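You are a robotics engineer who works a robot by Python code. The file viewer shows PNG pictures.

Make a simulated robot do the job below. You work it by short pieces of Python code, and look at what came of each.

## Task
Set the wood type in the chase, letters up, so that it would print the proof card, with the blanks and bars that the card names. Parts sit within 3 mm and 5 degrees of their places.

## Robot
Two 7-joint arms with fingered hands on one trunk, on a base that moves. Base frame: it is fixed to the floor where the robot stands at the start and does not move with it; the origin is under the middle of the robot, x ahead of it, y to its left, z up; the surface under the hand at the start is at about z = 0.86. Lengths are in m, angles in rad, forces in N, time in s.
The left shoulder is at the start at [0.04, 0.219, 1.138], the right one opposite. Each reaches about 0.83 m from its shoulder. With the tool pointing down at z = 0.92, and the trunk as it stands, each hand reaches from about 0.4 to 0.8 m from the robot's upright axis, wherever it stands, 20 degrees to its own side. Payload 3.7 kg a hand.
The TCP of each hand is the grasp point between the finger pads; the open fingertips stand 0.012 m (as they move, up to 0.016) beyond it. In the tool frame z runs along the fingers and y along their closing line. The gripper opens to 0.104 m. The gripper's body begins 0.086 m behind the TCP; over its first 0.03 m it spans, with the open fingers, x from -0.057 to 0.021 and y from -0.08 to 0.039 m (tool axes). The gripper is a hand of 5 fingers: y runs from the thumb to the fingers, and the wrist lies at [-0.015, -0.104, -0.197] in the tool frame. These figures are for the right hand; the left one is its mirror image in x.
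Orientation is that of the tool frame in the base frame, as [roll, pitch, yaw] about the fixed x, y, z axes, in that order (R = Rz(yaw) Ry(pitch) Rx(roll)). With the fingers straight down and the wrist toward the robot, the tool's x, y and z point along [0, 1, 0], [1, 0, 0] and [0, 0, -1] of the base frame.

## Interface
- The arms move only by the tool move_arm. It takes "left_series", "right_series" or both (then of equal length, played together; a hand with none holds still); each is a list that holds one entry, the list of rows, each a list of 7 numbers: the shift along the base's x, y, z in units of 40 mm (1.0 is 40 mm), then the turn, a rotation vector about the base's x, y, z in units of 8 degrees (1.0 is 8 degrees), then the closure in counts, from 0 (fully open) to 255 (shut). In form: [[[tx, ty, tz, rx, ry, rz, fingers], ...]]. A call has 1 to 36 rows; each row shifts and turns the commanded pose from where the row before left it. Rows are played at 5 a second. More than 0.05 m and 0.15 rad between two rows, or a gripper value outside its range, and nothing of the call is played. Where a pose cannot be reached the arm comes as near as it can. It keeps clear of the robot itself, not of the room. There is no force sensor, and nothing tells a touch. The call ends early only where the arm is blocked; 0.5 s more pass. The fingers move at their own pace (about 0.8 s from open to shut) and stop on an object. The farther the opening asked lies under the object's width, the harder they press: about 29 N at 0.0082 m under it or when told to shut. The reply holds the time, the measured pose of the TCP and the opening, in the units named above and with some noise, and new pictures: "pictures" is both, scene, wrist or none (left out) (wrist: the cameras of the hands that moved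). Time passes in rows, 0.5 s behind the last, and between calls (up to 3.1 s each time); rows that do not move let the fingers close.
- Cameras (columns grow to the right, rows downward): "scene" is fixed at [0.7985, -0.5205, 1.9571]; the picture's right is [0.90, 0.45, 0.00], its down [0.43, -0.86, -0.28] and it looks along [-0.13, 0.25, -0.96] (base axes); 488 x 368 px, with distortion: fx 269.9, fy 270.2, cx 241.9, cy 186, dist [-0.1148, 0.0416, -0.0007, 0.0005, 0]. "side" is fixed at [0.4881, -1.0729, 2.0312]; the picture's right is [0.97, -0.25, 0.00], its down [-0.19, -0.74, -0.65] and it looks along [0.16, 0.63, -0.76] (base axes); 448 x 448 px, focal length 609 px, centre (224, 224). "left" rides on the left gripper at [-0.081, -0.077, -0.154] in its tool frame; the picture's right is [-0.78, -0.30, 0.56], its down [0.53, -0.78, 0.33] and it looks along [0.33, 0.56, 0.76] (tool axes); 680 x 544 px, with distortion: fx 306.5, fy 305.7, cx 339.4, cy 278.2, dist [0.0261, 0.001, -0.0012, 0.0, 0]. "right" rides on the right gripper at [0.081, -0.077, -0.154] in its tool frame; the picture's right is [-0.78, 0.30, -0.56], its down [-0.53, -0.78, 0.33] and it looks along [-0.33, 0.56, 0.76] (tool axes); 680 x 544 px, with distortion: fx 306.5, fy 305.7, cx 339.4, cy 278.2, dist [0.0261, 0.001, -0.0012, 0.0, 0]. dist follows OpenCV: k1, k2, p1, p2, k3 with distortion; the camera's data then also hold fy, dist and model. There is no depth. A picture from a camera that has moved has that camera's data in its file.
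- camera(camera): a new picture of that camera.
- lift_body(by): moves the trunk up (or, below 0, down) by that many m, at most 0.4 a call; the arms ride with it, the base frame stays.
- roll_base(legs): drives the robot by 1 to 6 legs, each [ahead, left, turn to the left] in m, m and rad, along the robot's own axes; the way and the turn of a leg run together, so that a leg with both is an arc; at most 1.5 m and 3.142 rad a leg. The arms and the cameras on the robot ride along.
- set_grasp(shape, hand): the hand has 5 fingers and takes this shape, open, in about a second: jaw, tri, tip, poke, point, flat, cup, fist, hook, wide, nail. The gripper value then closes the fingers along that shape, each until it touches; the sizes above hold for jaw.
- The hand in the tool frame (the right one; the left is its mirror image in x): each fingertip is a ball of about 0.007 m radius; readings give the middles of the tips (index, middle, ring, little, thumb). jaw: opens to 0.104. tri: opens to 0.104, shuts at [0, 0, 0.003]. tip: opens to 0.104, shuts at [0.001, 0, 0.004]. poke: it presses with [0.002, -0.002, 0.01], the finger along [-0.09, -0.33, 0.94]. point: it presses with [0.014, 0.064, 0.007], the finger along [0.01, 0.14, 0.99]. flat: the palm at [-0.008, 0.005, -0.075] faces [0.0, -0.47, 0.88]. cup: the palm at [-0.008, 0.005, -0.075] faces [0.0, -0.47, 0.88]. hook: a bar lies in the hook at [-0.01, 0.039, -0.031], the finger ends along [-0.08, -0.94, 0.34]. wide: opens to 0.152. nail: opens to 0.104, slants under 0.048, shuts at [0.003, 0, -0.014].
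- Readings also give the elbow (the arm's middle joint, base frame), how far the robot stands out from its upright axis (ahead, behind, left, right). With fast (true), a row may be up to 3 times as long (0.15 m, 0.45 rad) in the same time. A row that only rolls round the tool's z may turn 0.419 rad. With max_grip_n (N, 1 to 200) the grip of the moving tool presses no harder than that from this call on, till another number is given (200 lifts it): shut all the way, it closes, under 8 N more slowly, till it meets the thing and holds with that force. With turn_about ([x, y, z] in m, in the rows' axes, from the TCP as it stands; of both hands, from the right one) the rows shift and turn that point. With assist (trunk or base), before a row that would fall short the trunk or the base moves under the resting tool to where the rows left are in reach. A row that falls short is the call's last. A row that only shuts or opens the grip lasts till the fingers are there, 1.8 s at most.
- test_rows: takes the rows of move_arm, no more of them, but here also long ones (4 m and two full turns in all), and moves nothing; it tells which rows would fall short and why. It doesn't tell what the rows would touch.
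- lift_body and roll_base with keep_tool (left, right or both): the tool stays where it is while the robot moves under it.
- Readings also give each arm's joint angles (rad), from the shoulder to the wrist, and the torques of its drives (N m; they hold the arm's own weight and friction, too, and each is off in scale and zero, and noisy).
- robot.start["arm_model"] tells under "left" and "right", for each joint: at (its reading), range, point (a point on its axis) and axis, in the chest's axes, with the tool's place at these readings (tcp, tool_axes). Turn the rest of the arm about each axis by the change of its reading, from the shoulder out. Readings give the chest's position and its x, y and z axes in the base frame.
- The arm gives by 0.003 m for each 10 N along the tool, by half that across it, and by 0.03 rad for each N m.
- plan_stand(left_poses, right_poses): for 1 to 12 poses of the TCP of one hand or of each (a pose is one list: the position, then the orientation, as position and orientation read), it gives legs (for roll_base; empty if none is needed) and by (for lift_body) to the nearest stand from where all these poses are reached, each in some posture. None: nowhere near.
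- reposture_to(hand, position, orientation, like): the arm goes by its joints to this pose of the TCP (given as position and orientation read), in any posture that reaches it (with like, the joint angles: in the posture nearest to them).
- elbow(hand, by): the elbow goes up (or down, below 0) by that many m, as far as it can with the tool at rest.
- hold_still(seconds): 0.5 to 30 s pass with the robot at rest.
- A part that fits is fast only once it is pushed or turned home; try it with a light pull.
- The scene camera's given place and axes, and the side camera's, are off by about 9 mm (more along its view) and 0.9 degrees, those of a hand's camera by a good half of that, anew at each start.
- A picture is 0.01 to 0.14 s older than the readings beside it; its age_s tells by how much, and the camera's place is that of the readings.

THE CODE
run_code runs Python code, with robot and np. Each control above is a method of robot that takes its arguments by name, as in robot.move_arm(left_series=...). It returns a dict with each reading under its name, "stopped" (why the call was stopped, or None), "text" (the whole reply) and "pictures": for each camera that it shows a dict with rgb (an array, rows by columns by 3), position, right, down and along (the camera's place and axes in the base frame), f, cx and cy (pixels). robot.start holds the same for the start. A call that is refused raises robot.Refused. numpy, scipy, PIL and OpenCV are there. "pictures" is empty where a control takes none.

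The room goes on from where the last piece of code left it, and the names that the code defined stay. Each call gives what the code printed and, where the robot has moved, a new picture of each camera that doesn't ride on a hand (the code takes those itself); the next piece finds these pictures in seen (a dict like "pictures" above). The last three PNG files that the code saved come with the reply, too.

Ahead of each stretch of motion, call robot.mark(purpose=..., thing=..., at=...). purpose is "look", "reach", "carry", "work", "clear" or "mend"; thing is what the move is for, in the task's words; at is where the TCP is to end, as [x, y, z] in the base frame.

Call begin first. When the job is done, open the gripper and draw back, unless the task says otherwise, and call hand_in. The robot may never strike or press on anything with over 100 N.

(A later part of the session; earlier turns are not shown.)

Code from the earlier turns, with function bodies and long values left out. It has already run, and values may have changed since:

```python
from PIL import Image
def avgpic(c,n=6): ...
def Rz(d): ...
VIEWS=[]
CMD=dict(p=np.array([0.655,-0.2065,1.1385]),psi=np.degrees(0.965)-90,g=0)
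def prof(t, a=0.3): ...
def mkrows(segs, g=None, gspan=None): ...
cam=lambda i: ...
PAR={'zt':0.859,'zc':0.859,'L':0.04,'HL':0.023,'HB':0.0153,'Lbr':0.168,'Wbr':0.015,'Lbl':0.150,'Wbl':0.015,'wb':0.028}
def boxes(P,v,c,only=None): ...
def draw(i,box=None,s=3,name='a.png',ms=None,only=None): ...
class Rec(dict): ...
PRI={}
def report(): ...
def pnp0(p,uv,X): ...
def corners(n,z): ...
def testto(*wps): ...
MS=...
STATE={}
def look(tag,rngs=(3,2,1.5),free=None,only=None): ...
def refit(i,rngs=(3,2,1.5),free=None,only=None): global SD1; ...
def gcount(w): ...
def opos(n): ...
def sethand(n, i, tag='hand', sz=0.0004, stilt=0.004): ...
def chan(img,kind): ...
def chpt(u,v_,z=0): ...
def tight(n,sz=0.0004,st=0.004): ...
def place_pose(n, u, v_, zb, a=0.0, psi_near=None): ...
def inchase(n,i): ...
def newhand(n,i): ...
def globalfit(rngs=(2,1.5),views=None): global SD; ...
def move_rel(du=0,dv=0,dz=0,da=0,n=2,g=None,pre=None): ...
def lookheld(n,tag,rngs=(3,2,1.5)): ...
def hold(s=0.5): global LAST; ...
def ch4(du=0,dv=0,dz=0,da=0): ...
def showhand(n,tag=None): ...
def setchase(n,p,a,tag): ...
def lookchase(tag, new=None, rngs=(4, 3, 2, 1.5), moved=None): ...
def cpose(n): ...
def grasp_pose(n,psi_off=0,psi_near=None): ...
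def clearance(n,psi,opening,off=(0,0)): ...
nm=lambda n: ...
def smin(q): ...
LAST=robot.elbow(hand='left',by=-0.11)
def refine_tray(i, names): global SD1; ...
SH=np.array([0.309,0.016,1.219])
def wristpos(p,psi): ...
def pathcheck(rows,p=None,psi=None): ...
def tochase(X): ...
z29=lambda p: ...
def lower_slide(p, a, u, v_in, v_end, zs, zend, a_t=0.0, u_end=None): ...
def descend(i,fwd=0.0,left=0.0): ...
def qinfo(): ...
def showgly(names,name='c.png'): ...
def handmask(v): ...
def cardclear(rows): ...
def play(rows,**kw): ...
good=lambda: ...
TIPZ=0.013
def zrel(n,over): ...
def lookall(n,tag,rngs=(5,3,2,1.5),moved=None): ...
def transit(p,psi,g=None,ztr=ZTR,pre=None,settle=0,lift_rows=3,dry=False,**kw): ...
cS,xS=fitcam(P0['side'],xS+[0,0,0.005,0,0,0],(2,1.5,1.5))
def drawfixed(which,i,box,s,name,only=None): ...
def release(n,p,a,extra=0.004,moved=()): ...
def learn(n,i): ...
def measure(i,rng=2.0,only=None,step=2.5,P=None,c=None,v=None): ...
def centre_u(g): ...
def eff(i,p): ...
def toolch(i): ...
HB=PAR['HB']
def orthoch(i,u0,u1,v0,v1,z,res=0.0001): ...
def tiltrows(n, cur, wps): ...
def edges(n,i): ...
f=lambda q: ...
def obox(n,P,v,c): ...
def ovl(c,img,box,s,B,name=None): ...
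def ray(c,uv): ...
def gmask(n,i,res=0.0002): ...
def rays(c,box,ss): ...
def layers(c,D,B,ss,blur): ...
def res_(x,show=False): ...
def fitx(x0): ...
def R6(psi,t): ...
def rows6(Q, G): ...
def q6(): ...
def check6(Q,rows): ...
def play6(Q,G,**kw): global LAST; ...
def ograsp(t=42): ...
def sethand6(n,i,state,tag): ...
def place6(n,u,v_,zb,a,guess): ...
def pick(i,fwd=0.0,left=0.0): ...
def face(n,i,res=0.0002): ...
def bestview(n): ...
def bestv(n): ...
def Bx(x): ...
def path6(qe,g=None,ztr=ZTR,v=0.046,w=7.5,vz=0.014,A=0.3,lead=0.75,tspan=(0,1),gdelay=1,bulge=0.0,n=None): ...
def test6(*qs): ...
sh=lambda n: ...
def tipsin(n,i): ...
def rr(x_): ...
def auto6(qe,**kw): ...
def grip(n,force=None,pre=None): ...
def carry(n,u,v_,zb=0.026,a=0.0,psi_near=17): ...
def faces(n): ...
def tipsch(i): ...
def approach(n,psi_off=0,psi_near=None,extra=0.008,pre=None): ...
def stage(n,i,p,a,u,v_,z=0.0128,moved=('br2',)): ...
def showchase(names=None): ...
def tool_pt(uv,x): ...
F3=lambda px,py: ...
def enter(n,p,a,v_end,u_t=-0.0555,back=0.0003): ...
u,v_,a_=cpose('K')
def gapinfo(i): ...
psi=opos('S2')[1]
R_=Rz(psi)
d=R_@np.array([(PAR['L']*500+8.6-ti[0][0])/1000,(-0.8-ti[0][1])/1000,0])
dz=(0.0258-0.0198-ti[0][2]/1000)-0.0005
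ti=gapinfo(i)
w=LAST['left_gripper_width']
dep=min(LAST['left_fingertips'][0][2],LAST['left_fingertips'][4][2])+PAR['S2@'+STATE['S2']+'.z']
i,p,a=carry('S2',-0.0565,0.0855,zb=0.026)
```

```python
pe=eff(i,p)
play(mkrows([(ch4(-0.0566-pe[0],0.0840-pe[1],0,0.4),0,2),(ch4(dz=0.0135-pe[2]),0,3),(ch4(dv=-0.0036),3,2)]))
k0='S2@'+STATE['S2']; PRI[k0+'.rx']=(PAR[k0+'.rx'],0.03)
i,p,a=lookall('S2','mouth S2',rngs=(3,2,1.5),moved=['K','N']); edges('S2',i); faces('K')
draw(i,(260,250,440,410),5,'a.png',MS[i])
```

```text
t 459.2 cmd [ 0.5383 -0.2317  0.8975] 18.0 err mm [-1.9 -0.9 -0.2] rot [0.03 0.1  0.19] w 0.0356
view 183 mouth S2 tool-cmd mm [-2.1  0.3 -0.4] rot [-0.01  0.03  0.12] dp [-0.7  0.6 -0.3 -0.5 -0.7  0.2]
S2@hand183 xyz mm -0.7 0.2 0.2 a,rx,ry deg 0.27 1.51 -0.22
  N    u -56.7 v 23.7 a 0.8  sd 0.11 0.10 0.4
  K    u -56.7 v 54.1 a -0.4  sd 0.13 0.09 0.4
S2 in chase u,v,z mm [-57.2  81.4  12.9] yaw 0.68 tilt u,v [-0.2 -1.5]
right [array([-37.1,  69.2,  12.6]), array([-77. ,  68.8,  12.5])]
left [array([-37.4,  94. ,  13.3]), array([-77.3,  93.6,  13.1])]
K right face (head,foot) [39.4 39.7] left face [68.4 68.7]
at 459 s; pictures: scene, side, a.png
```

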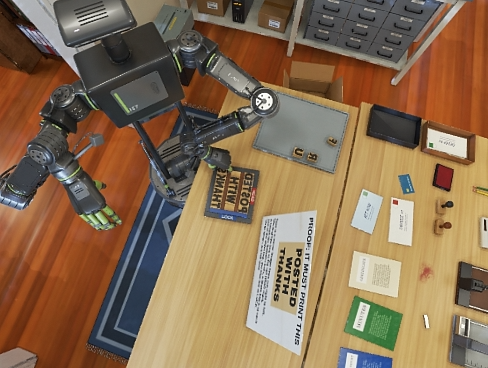

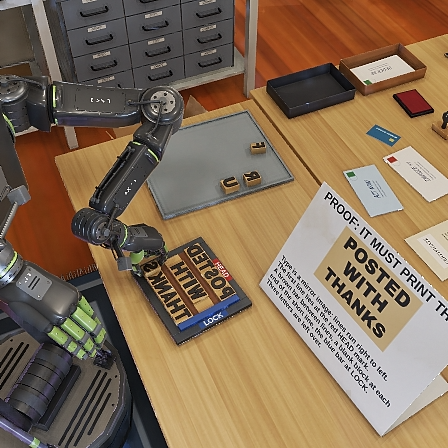

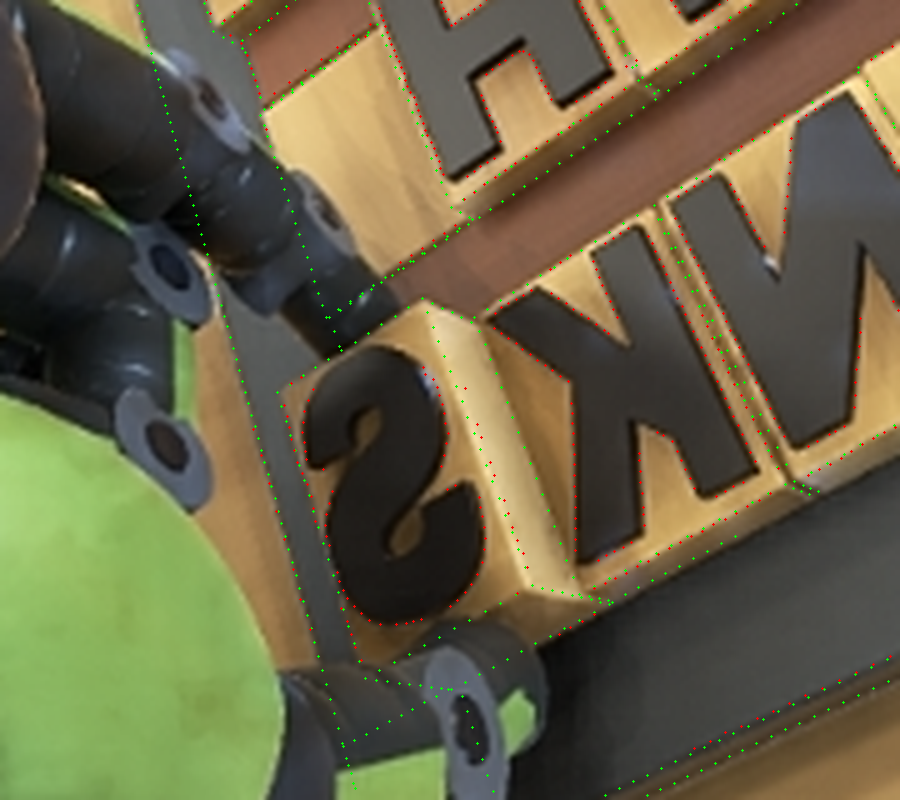

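```python
q1=q6()+np.r_[ch4(0.0013,-0.0012,-0.0002,0),-2.5]; play6(np.array([q6(),(q6()+q1)/2,q1]),[255.]*2)
k0='S2@'+STATE['S2']; PRI[k0+'.rx']=(PAR[k0+'.rx'],0.04)
i,p,a=lookall('S2','mouth S2',rngs=(3,2,1.5),moved=['K','N','A']); edges('S2',i); faces('K')
draw(i,(260,250,440,410),5,'a.png',MS[i])
```

```text
card 0.197 body over tray 0.021 step 0.001 1.3
every row is in reach
left fingertips at the last pose, as now bent (base frame): [[0.561, -0.226, 0.893], [0.533, -0.222, 0.955], [0.525, -0.208, 0.96], [0.521, -0.196, 0.966], [0.514, -0.241, 0.894]]
t 460.1 cmd [ 0.5399 -0.2324  0.8973 18.0414 -2.5   ] err mm [-1.5  0.4 -0.6] rot [-0.03  0.21  0.12] w 0.0356
[1.47, 0.494, -1.967, 2.204, 0.92, -1.845, 2.721] 0.144 [0.6215, -0.0368, 1.1828]
view 184 mouth S2 tool-cmd mm [-2.4  0.1  0.6] rot [-2.54 -0.66  0.04] dp [-0.5 -0.5  0.2 -1.3 -0.5  0.1]
S2@hand184 xyz mm -0.8 0.4 0.2 a,rx,ry deg -0.07 4.55 -0.23
  A    u -56.0 v -5.5 a -0.2  sd 0.12 0.09 0.4
  N    u -56.3 v 23.6 a 0.4  sd 0.11 0.10 0.4
  K    u -56.0 v 53.2 a -0.6  sd 0.13 0.10 0.4
S2 in chase u,v,z mm [-56.3  80.5  13.6] yaw 0.26 tilt u,v [-0.1 -1.9]
right [array([-36.4,  68.2,  13.2]), array([-76.2,  68. ,  13.2])]
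left [array([-36.5,  93. ,  14.1]), array([-76.3,  92.8,  14. ])]
K right face (head,foot) [38.5 38.9] left face [67.4 67.9]
at 460 s; pictures: scene, side, a.png
```

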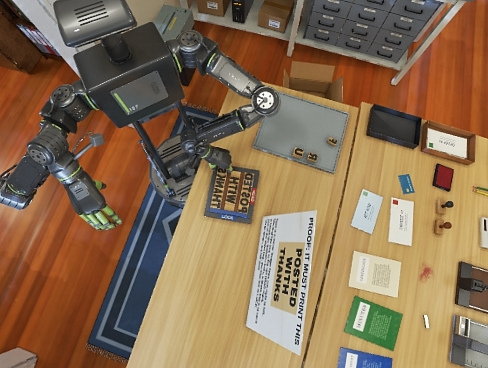

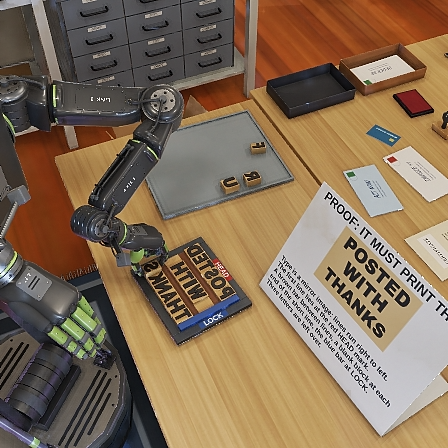

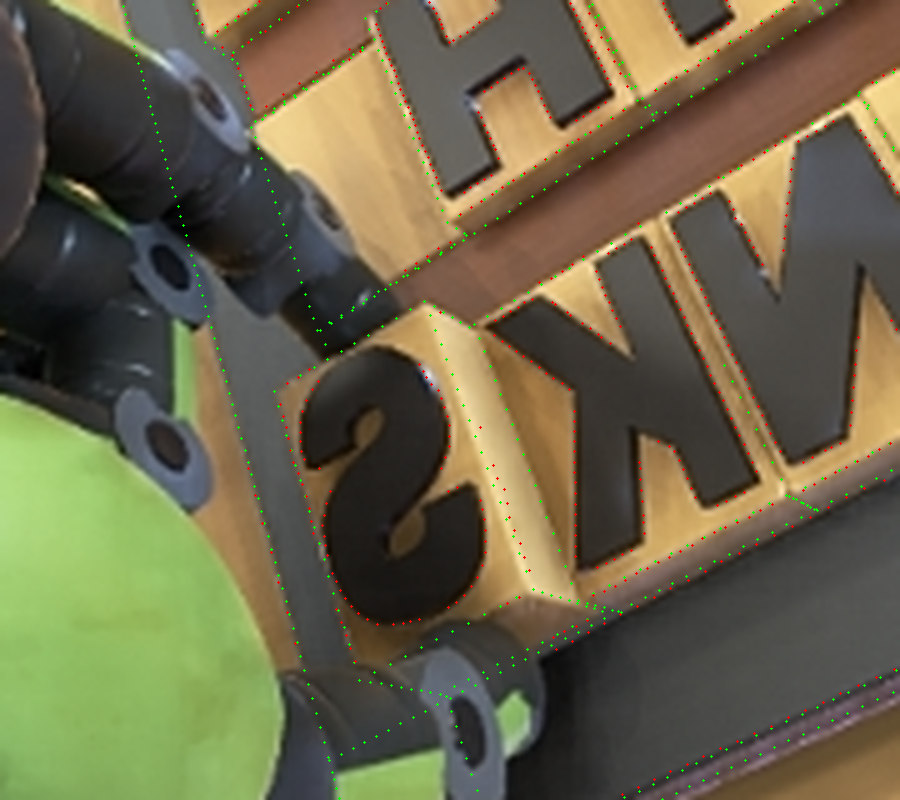

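```python
k=np.arange(5); Q=q6()+np.outer(prof(k/1),np.r_[ch4(du=0.0006),0])+np.outer(k/4,[0,0,-0.0048,0,0])+np.outer(prof((k-3)/1),np.r_[ch4(dv=0.0003),0])
play6(Q,[255.]*4)
k0='S2@'+STATE['S2']; PRI[k0+'.rx']=(PAR[k0+'.rx'],0.04); PRI[k0+'.ry']=(PAR[k0+'.ry'],0.02)
i,p,a=lookall('S2','down S2',rngs=(3,2,1.5),moved=['K']); edges('S2',i); faces('K'); print(toolch(i)[2]-TIPZ)
draw(i,(260,250,440,410),5,'a.png',MS[i])
```

```text
card 0.196 body over tray 0.016 step 0.001 0.0
every row is in reach
left fingertips at the last pose, as now bent (base frame): [[0.562, -0.225, 0.888], [0.533, -0.222, 0.95], [0.525, -0.207, 0.956], [0.522, -0.196, 0.961], [0.514, -0.24, 0.889]]
t 461.2 cmd [ 0.5404 -0.2319  0.8925 18.0414 -2.5   ] err mm [-2.3  0.2 -0.6] rot [-0.03  0.21  0.12] w 0.036
[1.459, 0.496, -1.976, 2.199, 0.904, -1.838, 2.723] 0.144 [0.6225, -0.0387, 1.1784]
view 185 down S2 tool-cmd mm [-2.4  0.3  0.3] rot [-2.54 -0.64  0.03] dp [ 0.  -1.   0.9 -0.8 -0.9 -0.5]
S2@hand185 xyz mm -0.5 0.2 0.1 a,rx,ry deg 0.38 5.09 -0.01
  K    u -56.1 v 53.2 a -0.2  sd 0.12 0.09 0.4
S2 in chase u,v,z mm [-55.5  81.    8.5] yaw 0.7 tilt u,v [ 0.2 -2.5]
right [array([-35.5,  68.8,   7.9]), array([-75.3,  68.4,   8. ])]
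left [array([-35.8,  93.6,   9. ]), array([-75.6,  93.2,   9.1])]
K right face (head,foot) [38.6 38.7] left face [67.6 67.7]
0.015178217385257277
at 461 s; pictures: scene, side, a.png
```

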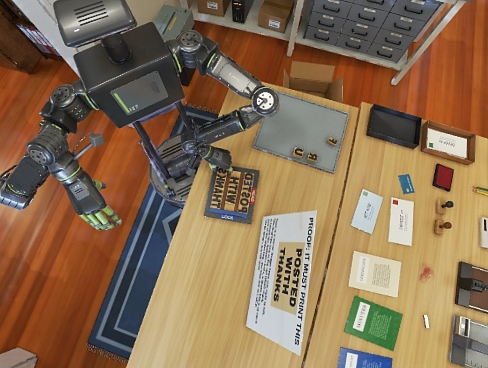

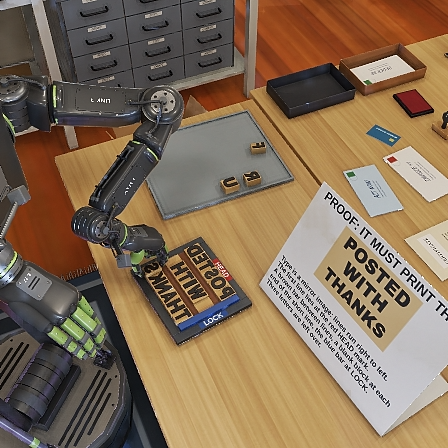

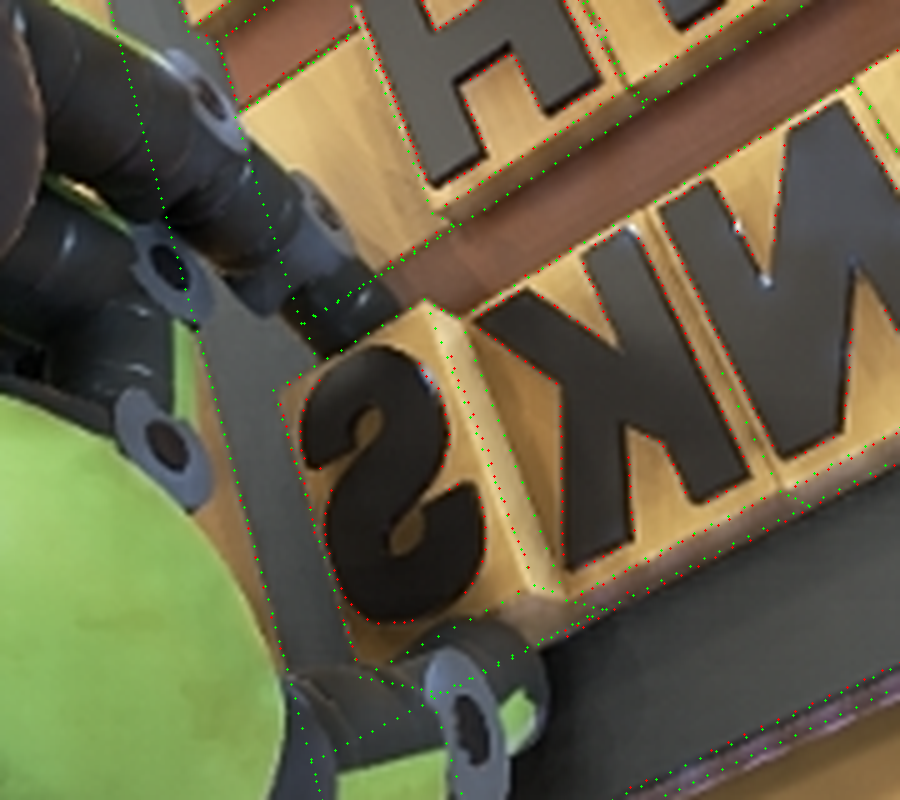

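```python
play6(np.array([q6(),q6()+np.r_[ch4(-0.0002,0.0004,-0.0007),0]]),[255.])
robot.mark(purpose='clear',thing=nm('S2'),at=list(map(float,CMD['p'])))
play6(np.array([q6(),q6()]),[gcount(0.0435)])
setchase('S2',(-0.056,0.0808),0,'c0'); i=lookchase('rel S2',moved=[n for n in STATE if STATE[n] and STATE[n][0]=='c']); showchase()
draw(i,(260,250,440,410),5,'a.png',MS[i])
Image.fromarray(VIEWS[i]['rgb']).crop((270,120,680,420)).resize((1230,900),Image.LANCZOS).save('b.png')
```

```text
card 0.196 body over tray 0.015 step 0.001 0.0
every row is in reach
left fingertips at the last pose, as now bent (base frame): [[0.561, -0.225, 0.887], [0.533, -0.222, 0.95], [0.526, -0.207, 0.955], [0.521, -0.195, 0.96], [0.514, -0.24, 0.888]]
t 461.9 cmd [ 0.5401 -0.2316  0.8918 18.0414 -2.5   ] err mm [-2.1 -1.  -1.2] rot [-0.03  0.21  0.12] w 0.0359
[1.457, 0.49, -1.976, 2.197, 0.904, -1.841, 2.726] 0.144 [0.6201, -0.0369, 1.1784]
card 0.197 body over tray 0.015 step 0.0 0.0
every row is in reach
left fingertips at the last pose, as now bent (base frame): [[0.561, -0.225, 0.887], [0.533, -0.222, 0.95], [0.526, -0.207, 0.955], [0.521, -0.195, 0.96], [0.514, -0.24, 0.888]]
t 463.0 cmd [ 0.5401 -0.2316  0.8918 18.0414 -2.5   ] err mm [-2.1 -1.1 -1.3] rot [-0.26  0.19  0.06] w 0.0425
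[1.456, 0.492, -1.976, 2.197, 0.904, -1.84, 2.726] 0.144 [0.6201, -0.0369, 1.1784]
view 186 rel S2 tool-cmd mm [-2.7 -0.6 -0. ] rot [-2.48 -0.66  0.01] dp [-0.5 -0.1  0.6  1.8 -0.4  0.1]
  blue u -1.5 v -85.5 a -90.0  sd 0.21 0.10 0.1
  b2   u 0.4 v 79.8 a 2.2  sd 1.00 5.00 5.3
  b1   u 0.2 v -63.4 a 0.1  sd 0.18 0.13 0.5
  H1   u 0.2 v 49.5 a -0.1  sd 0.17 0.16 0.4
  W    u 0.1 v -29.0 a 0.2  sd 0.14 0.12 0.4
  br1  u 27.6 v 7.4 a -0.1  sd 0.29 0.24 0.3
  br2  u -27.2 v 7.8 a -0.6  sd 2.88 0.20 2.4
  I    u 0.1 v -1.1 a 0.1  sd 0.21 0.14 0.5
  T2   u 0.1 v 20.0 a 0.4  sd 0.18 0.19 0.7
  O    u 56.3 v -33.4 a 179.6  sd 0.18 0.14 1.1
  P    u 56.1 v -64.6 a 0.2  sd 0.21 0.13 0.6
  S1   u 56.3 v -3.2 a 0.0  sd 0.22 0.17 1.0
  D    u 56.4 v 77.1 a 0.5  sd 0.21 0.18 0.8
  T1   u 56.2 v 22.5 a 0.4  sd 0.24 0.19 0.8
  E    u 56.5 v 48.8 a -0.1  sd 0.21 0.26 1.0
  T3   u -56.0 v -64.8 a -0.0  sd 0.11 0.11 0.3
  H2   u -56.7 v -35.8 a 0.2  sd 0.11 0.12 0.3
  A    u -56.1 v -5.7 a 0.2  sd 0.12 0.14 0.4
  N    u -56.7 v 23.4 a 0.8  sd 0.12 0.16 0.4
  K    u -56.6 v 53.0 a -0.2  sd 0.14 0.17 0.4
  S2   u -56.3 v 80.5 a 0.4  sd 0.17 0.20 0.7
at 463 s; pictures: scene, side, a.png, b.png
```

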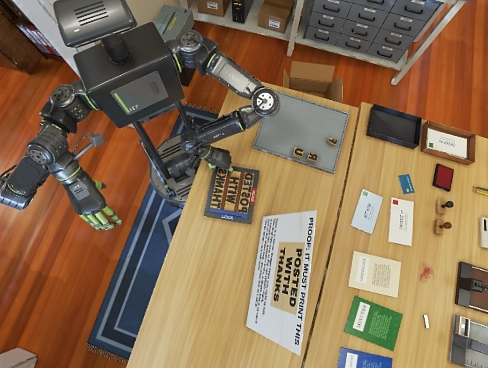

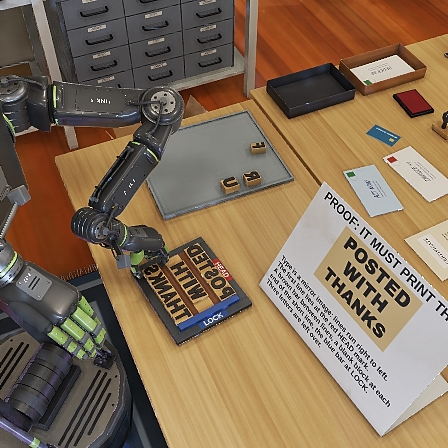

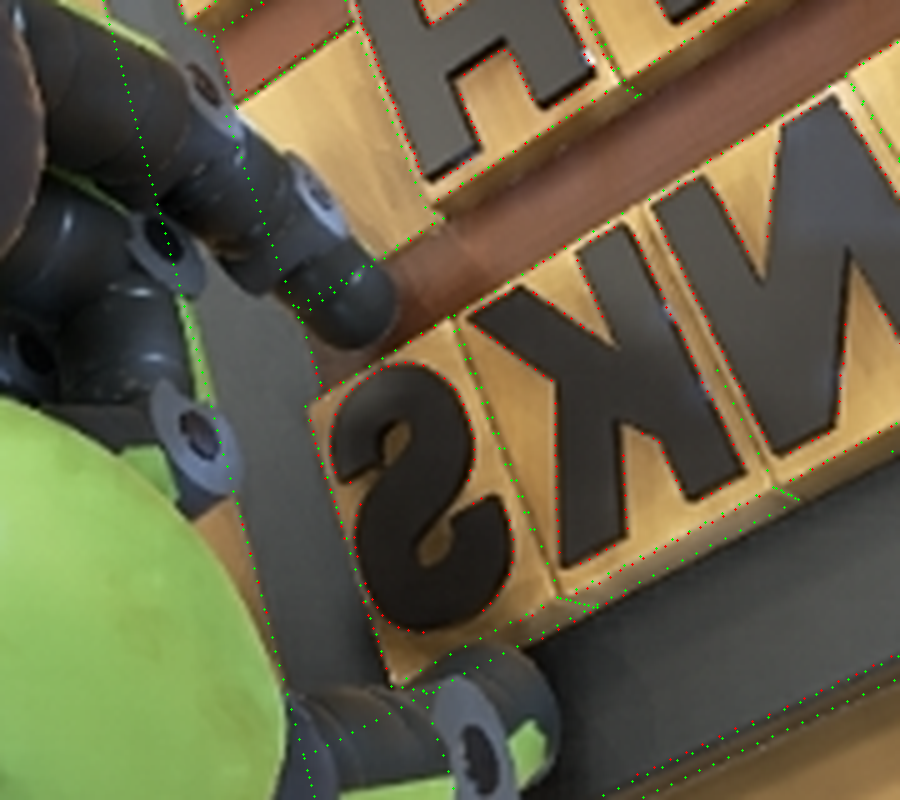

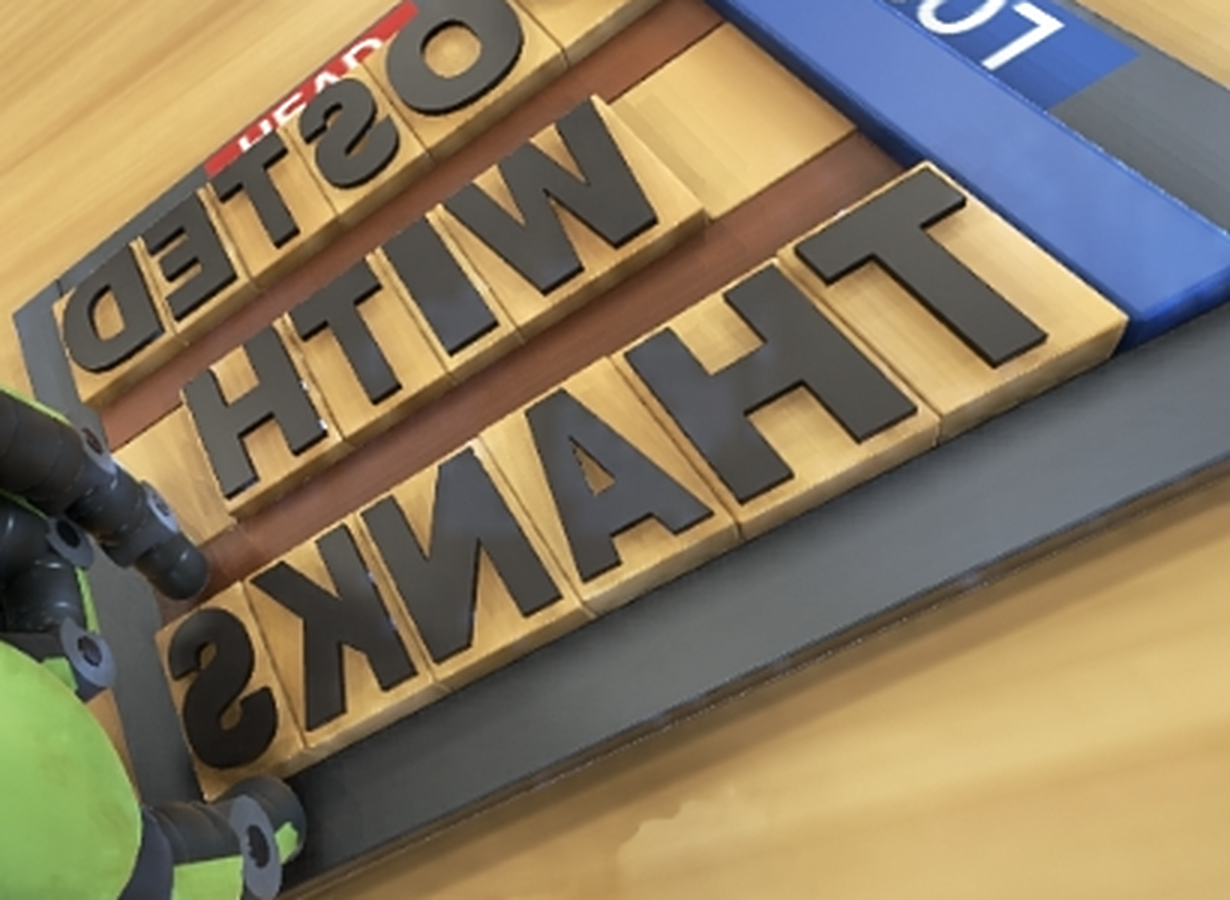

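```python
qe=np.array([0.645,-0.155,0.990,-15,0]); q0=q6(); d=qe-q0; N=12; k=np.arange(N+1)
Q=q0+np.outer(prof((k-2)/(N-2)),d*[1,1,0,1,1])+np.outer(0.35*prof(k/4)+0.65*prof((k-2)/(N-2)),d*[0,0,1,0,0])
G=CMD['g']*(1-np.clip((k[1:]-4)/4,0,1))
print([round(float(np.linalg.norm(q[:3]+R6(*q[3:])@[0.015,-0.104,-0.197]-SH)),3) for q in Q])
robot.mark(purpose='clear',thing='chase',at=list(map(float,qe[:3])))
play6(Q,G)
i=look('final')
ps=avgpic('side',12); pc=avgpic('scene',12)
B={n:b for n,b in boxes(PAR,VIEWS[i],cam(i)).items() if STATE.get(n)}
Image.fromarray(ps['rgb']).crop((120,110,310,355)).resize((950,1225),Image.LANCZOS).save('a.png')
Image.fromarray(VIEWS[i]['rgb']).resize((1360,1088),Image.LANCZOS).save('b.png')
VIEWS.append(dict(ps)); _cam=cam; cam=lambda j: dict(cS) if j==len(VIEWS)-1 else _cam(j)
im=orthoch(len(VIEWS)-1,-0.10,0.10,-0.12,0.12,0.0205,res=0.0003); cam=_cam; VIEWS.pop()
Image.fromarray(np.hstack([im,im[:,::-1]])).save('c.png')
```

```text
[0.315, 0.313, 0.308, 0.303, 0.295, 0.285, 0.277, 0.271, 0.268, 0.268, 0.271, 0.274, 0.274]
card 0.173 body over tray 0.015 step 0.021 4.7
every row is in reach
left fingertips at the last pose, as now bent (base frame): [[0.67, -0.163, 0.985], [0.641, -0.146, 1.04], [0.644, -0.13, 1.05], [0.646, -0.118, 1.056], [0.615, -0.148, 0.986]]
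t 466.3 cmd [  0.645  -0.155   0.99  -15.      0.   ] err mm [-0.2  1.2 -0.2] rot [0.1  0.36 0.  ] w 0.0978
[1.84, 1.164, -2.025, 2.353, 0.843, -1.361, 1.662] 0.114 [0.5838, 0.1716, 1.2493]
view 187 final tool-cmd mm [-1.2 -0.  -1.1] rot [-0.    0.33 -0.1 ] dp [-0.6 -1.  -0.3 -1.2 -0.1 -0.8]
at 466 s; pictures: scene, side, a.png, b.png, c.png
```

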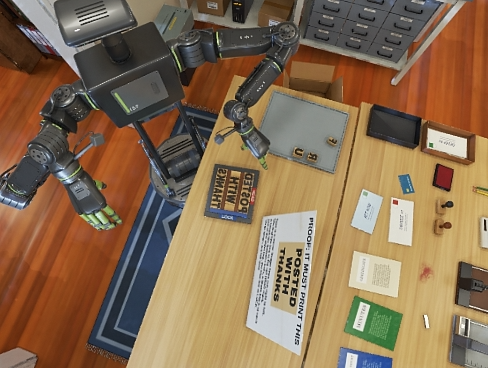

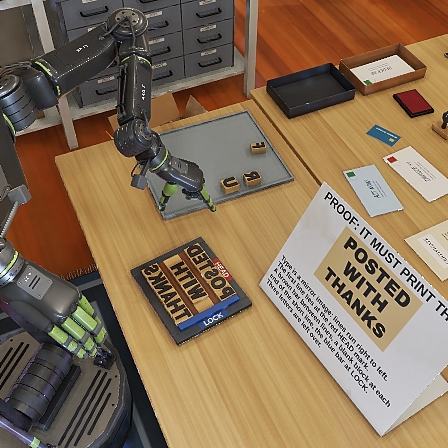

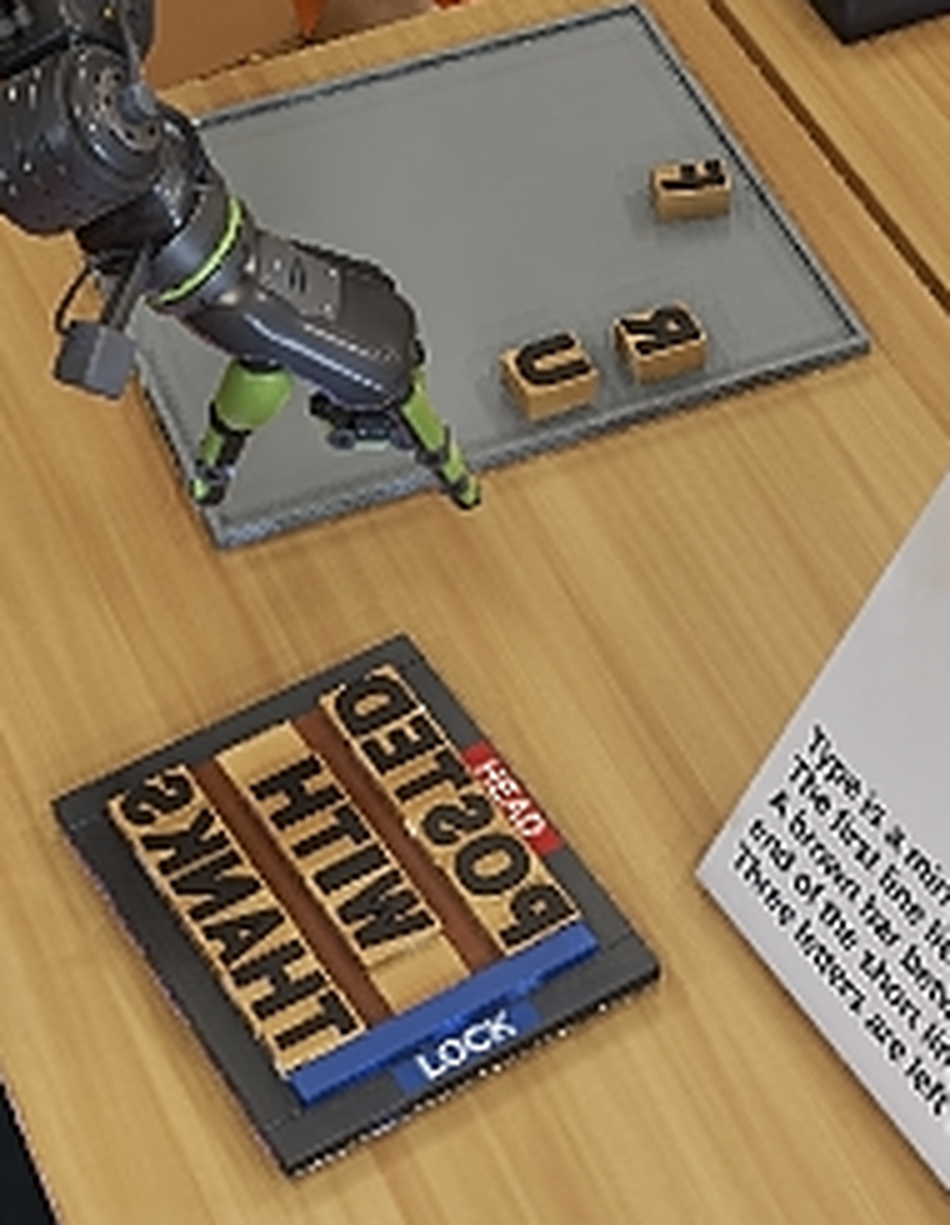

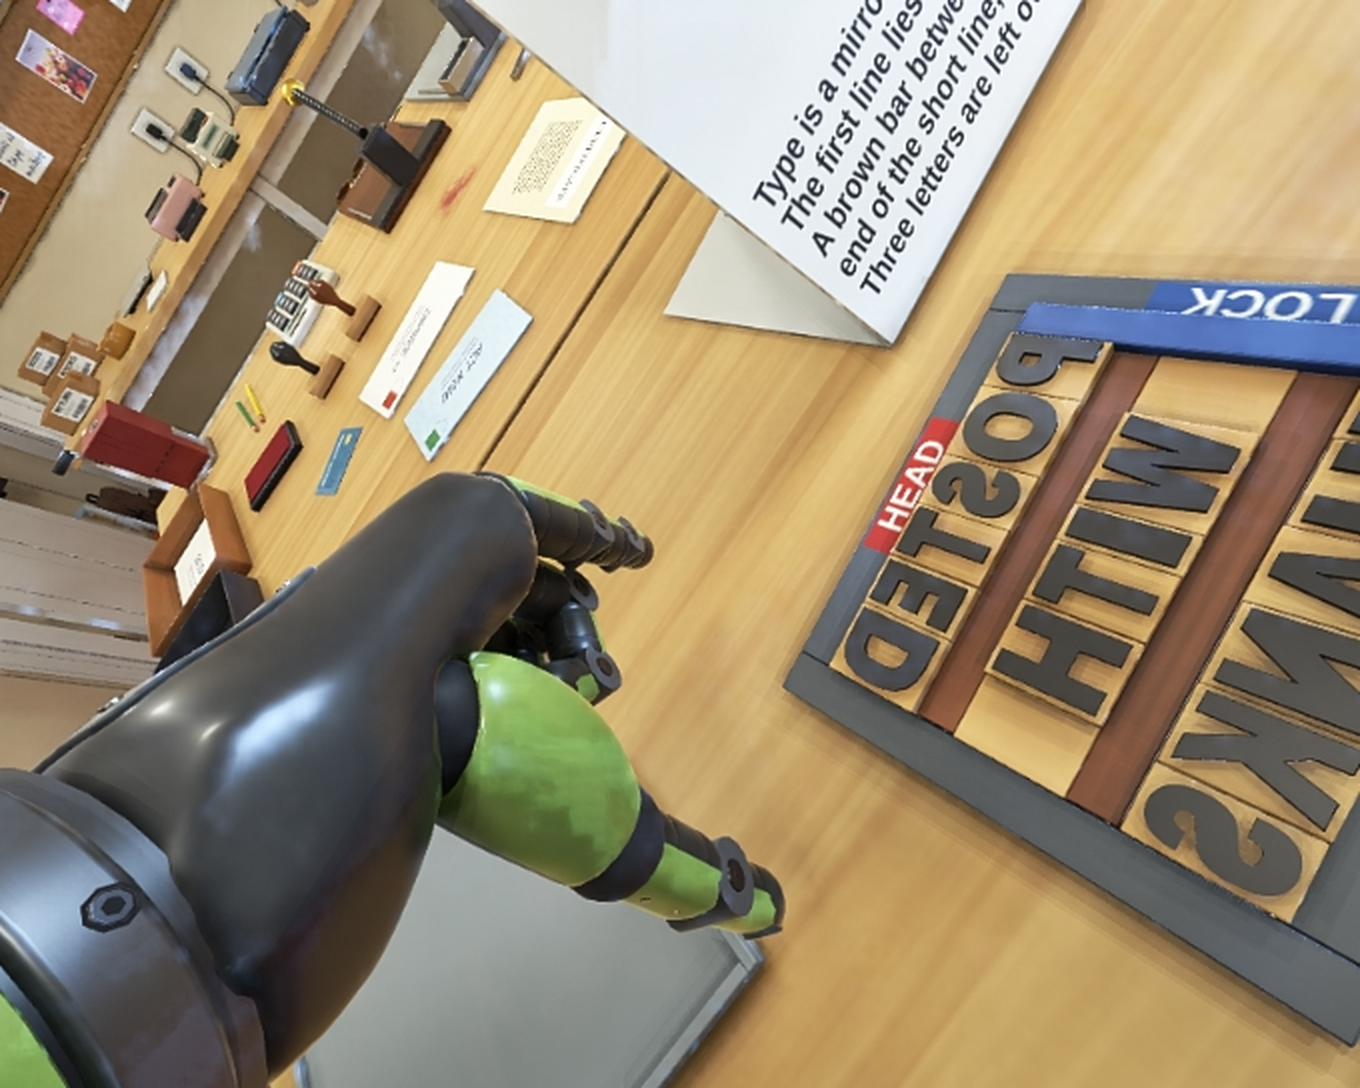

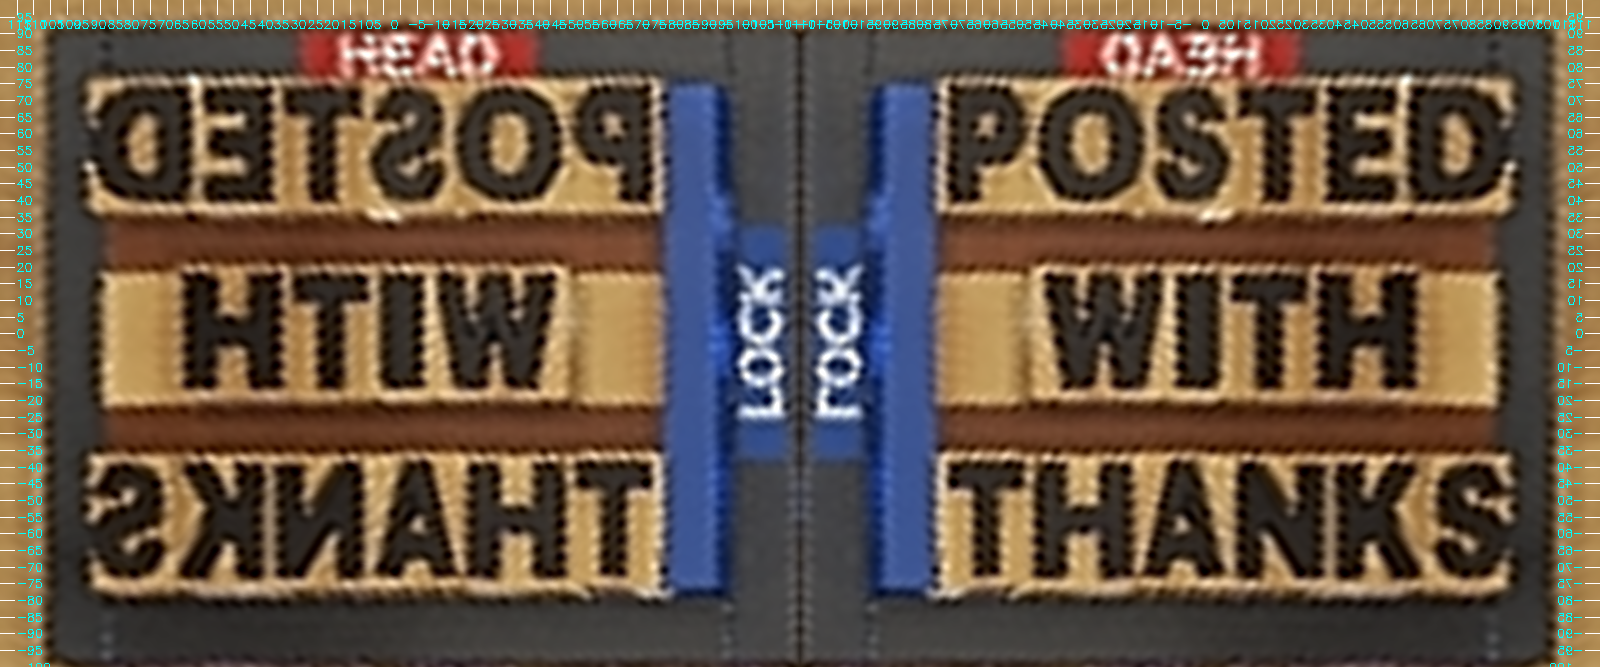

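Request:
hand_in()

```text
Handed in.
```

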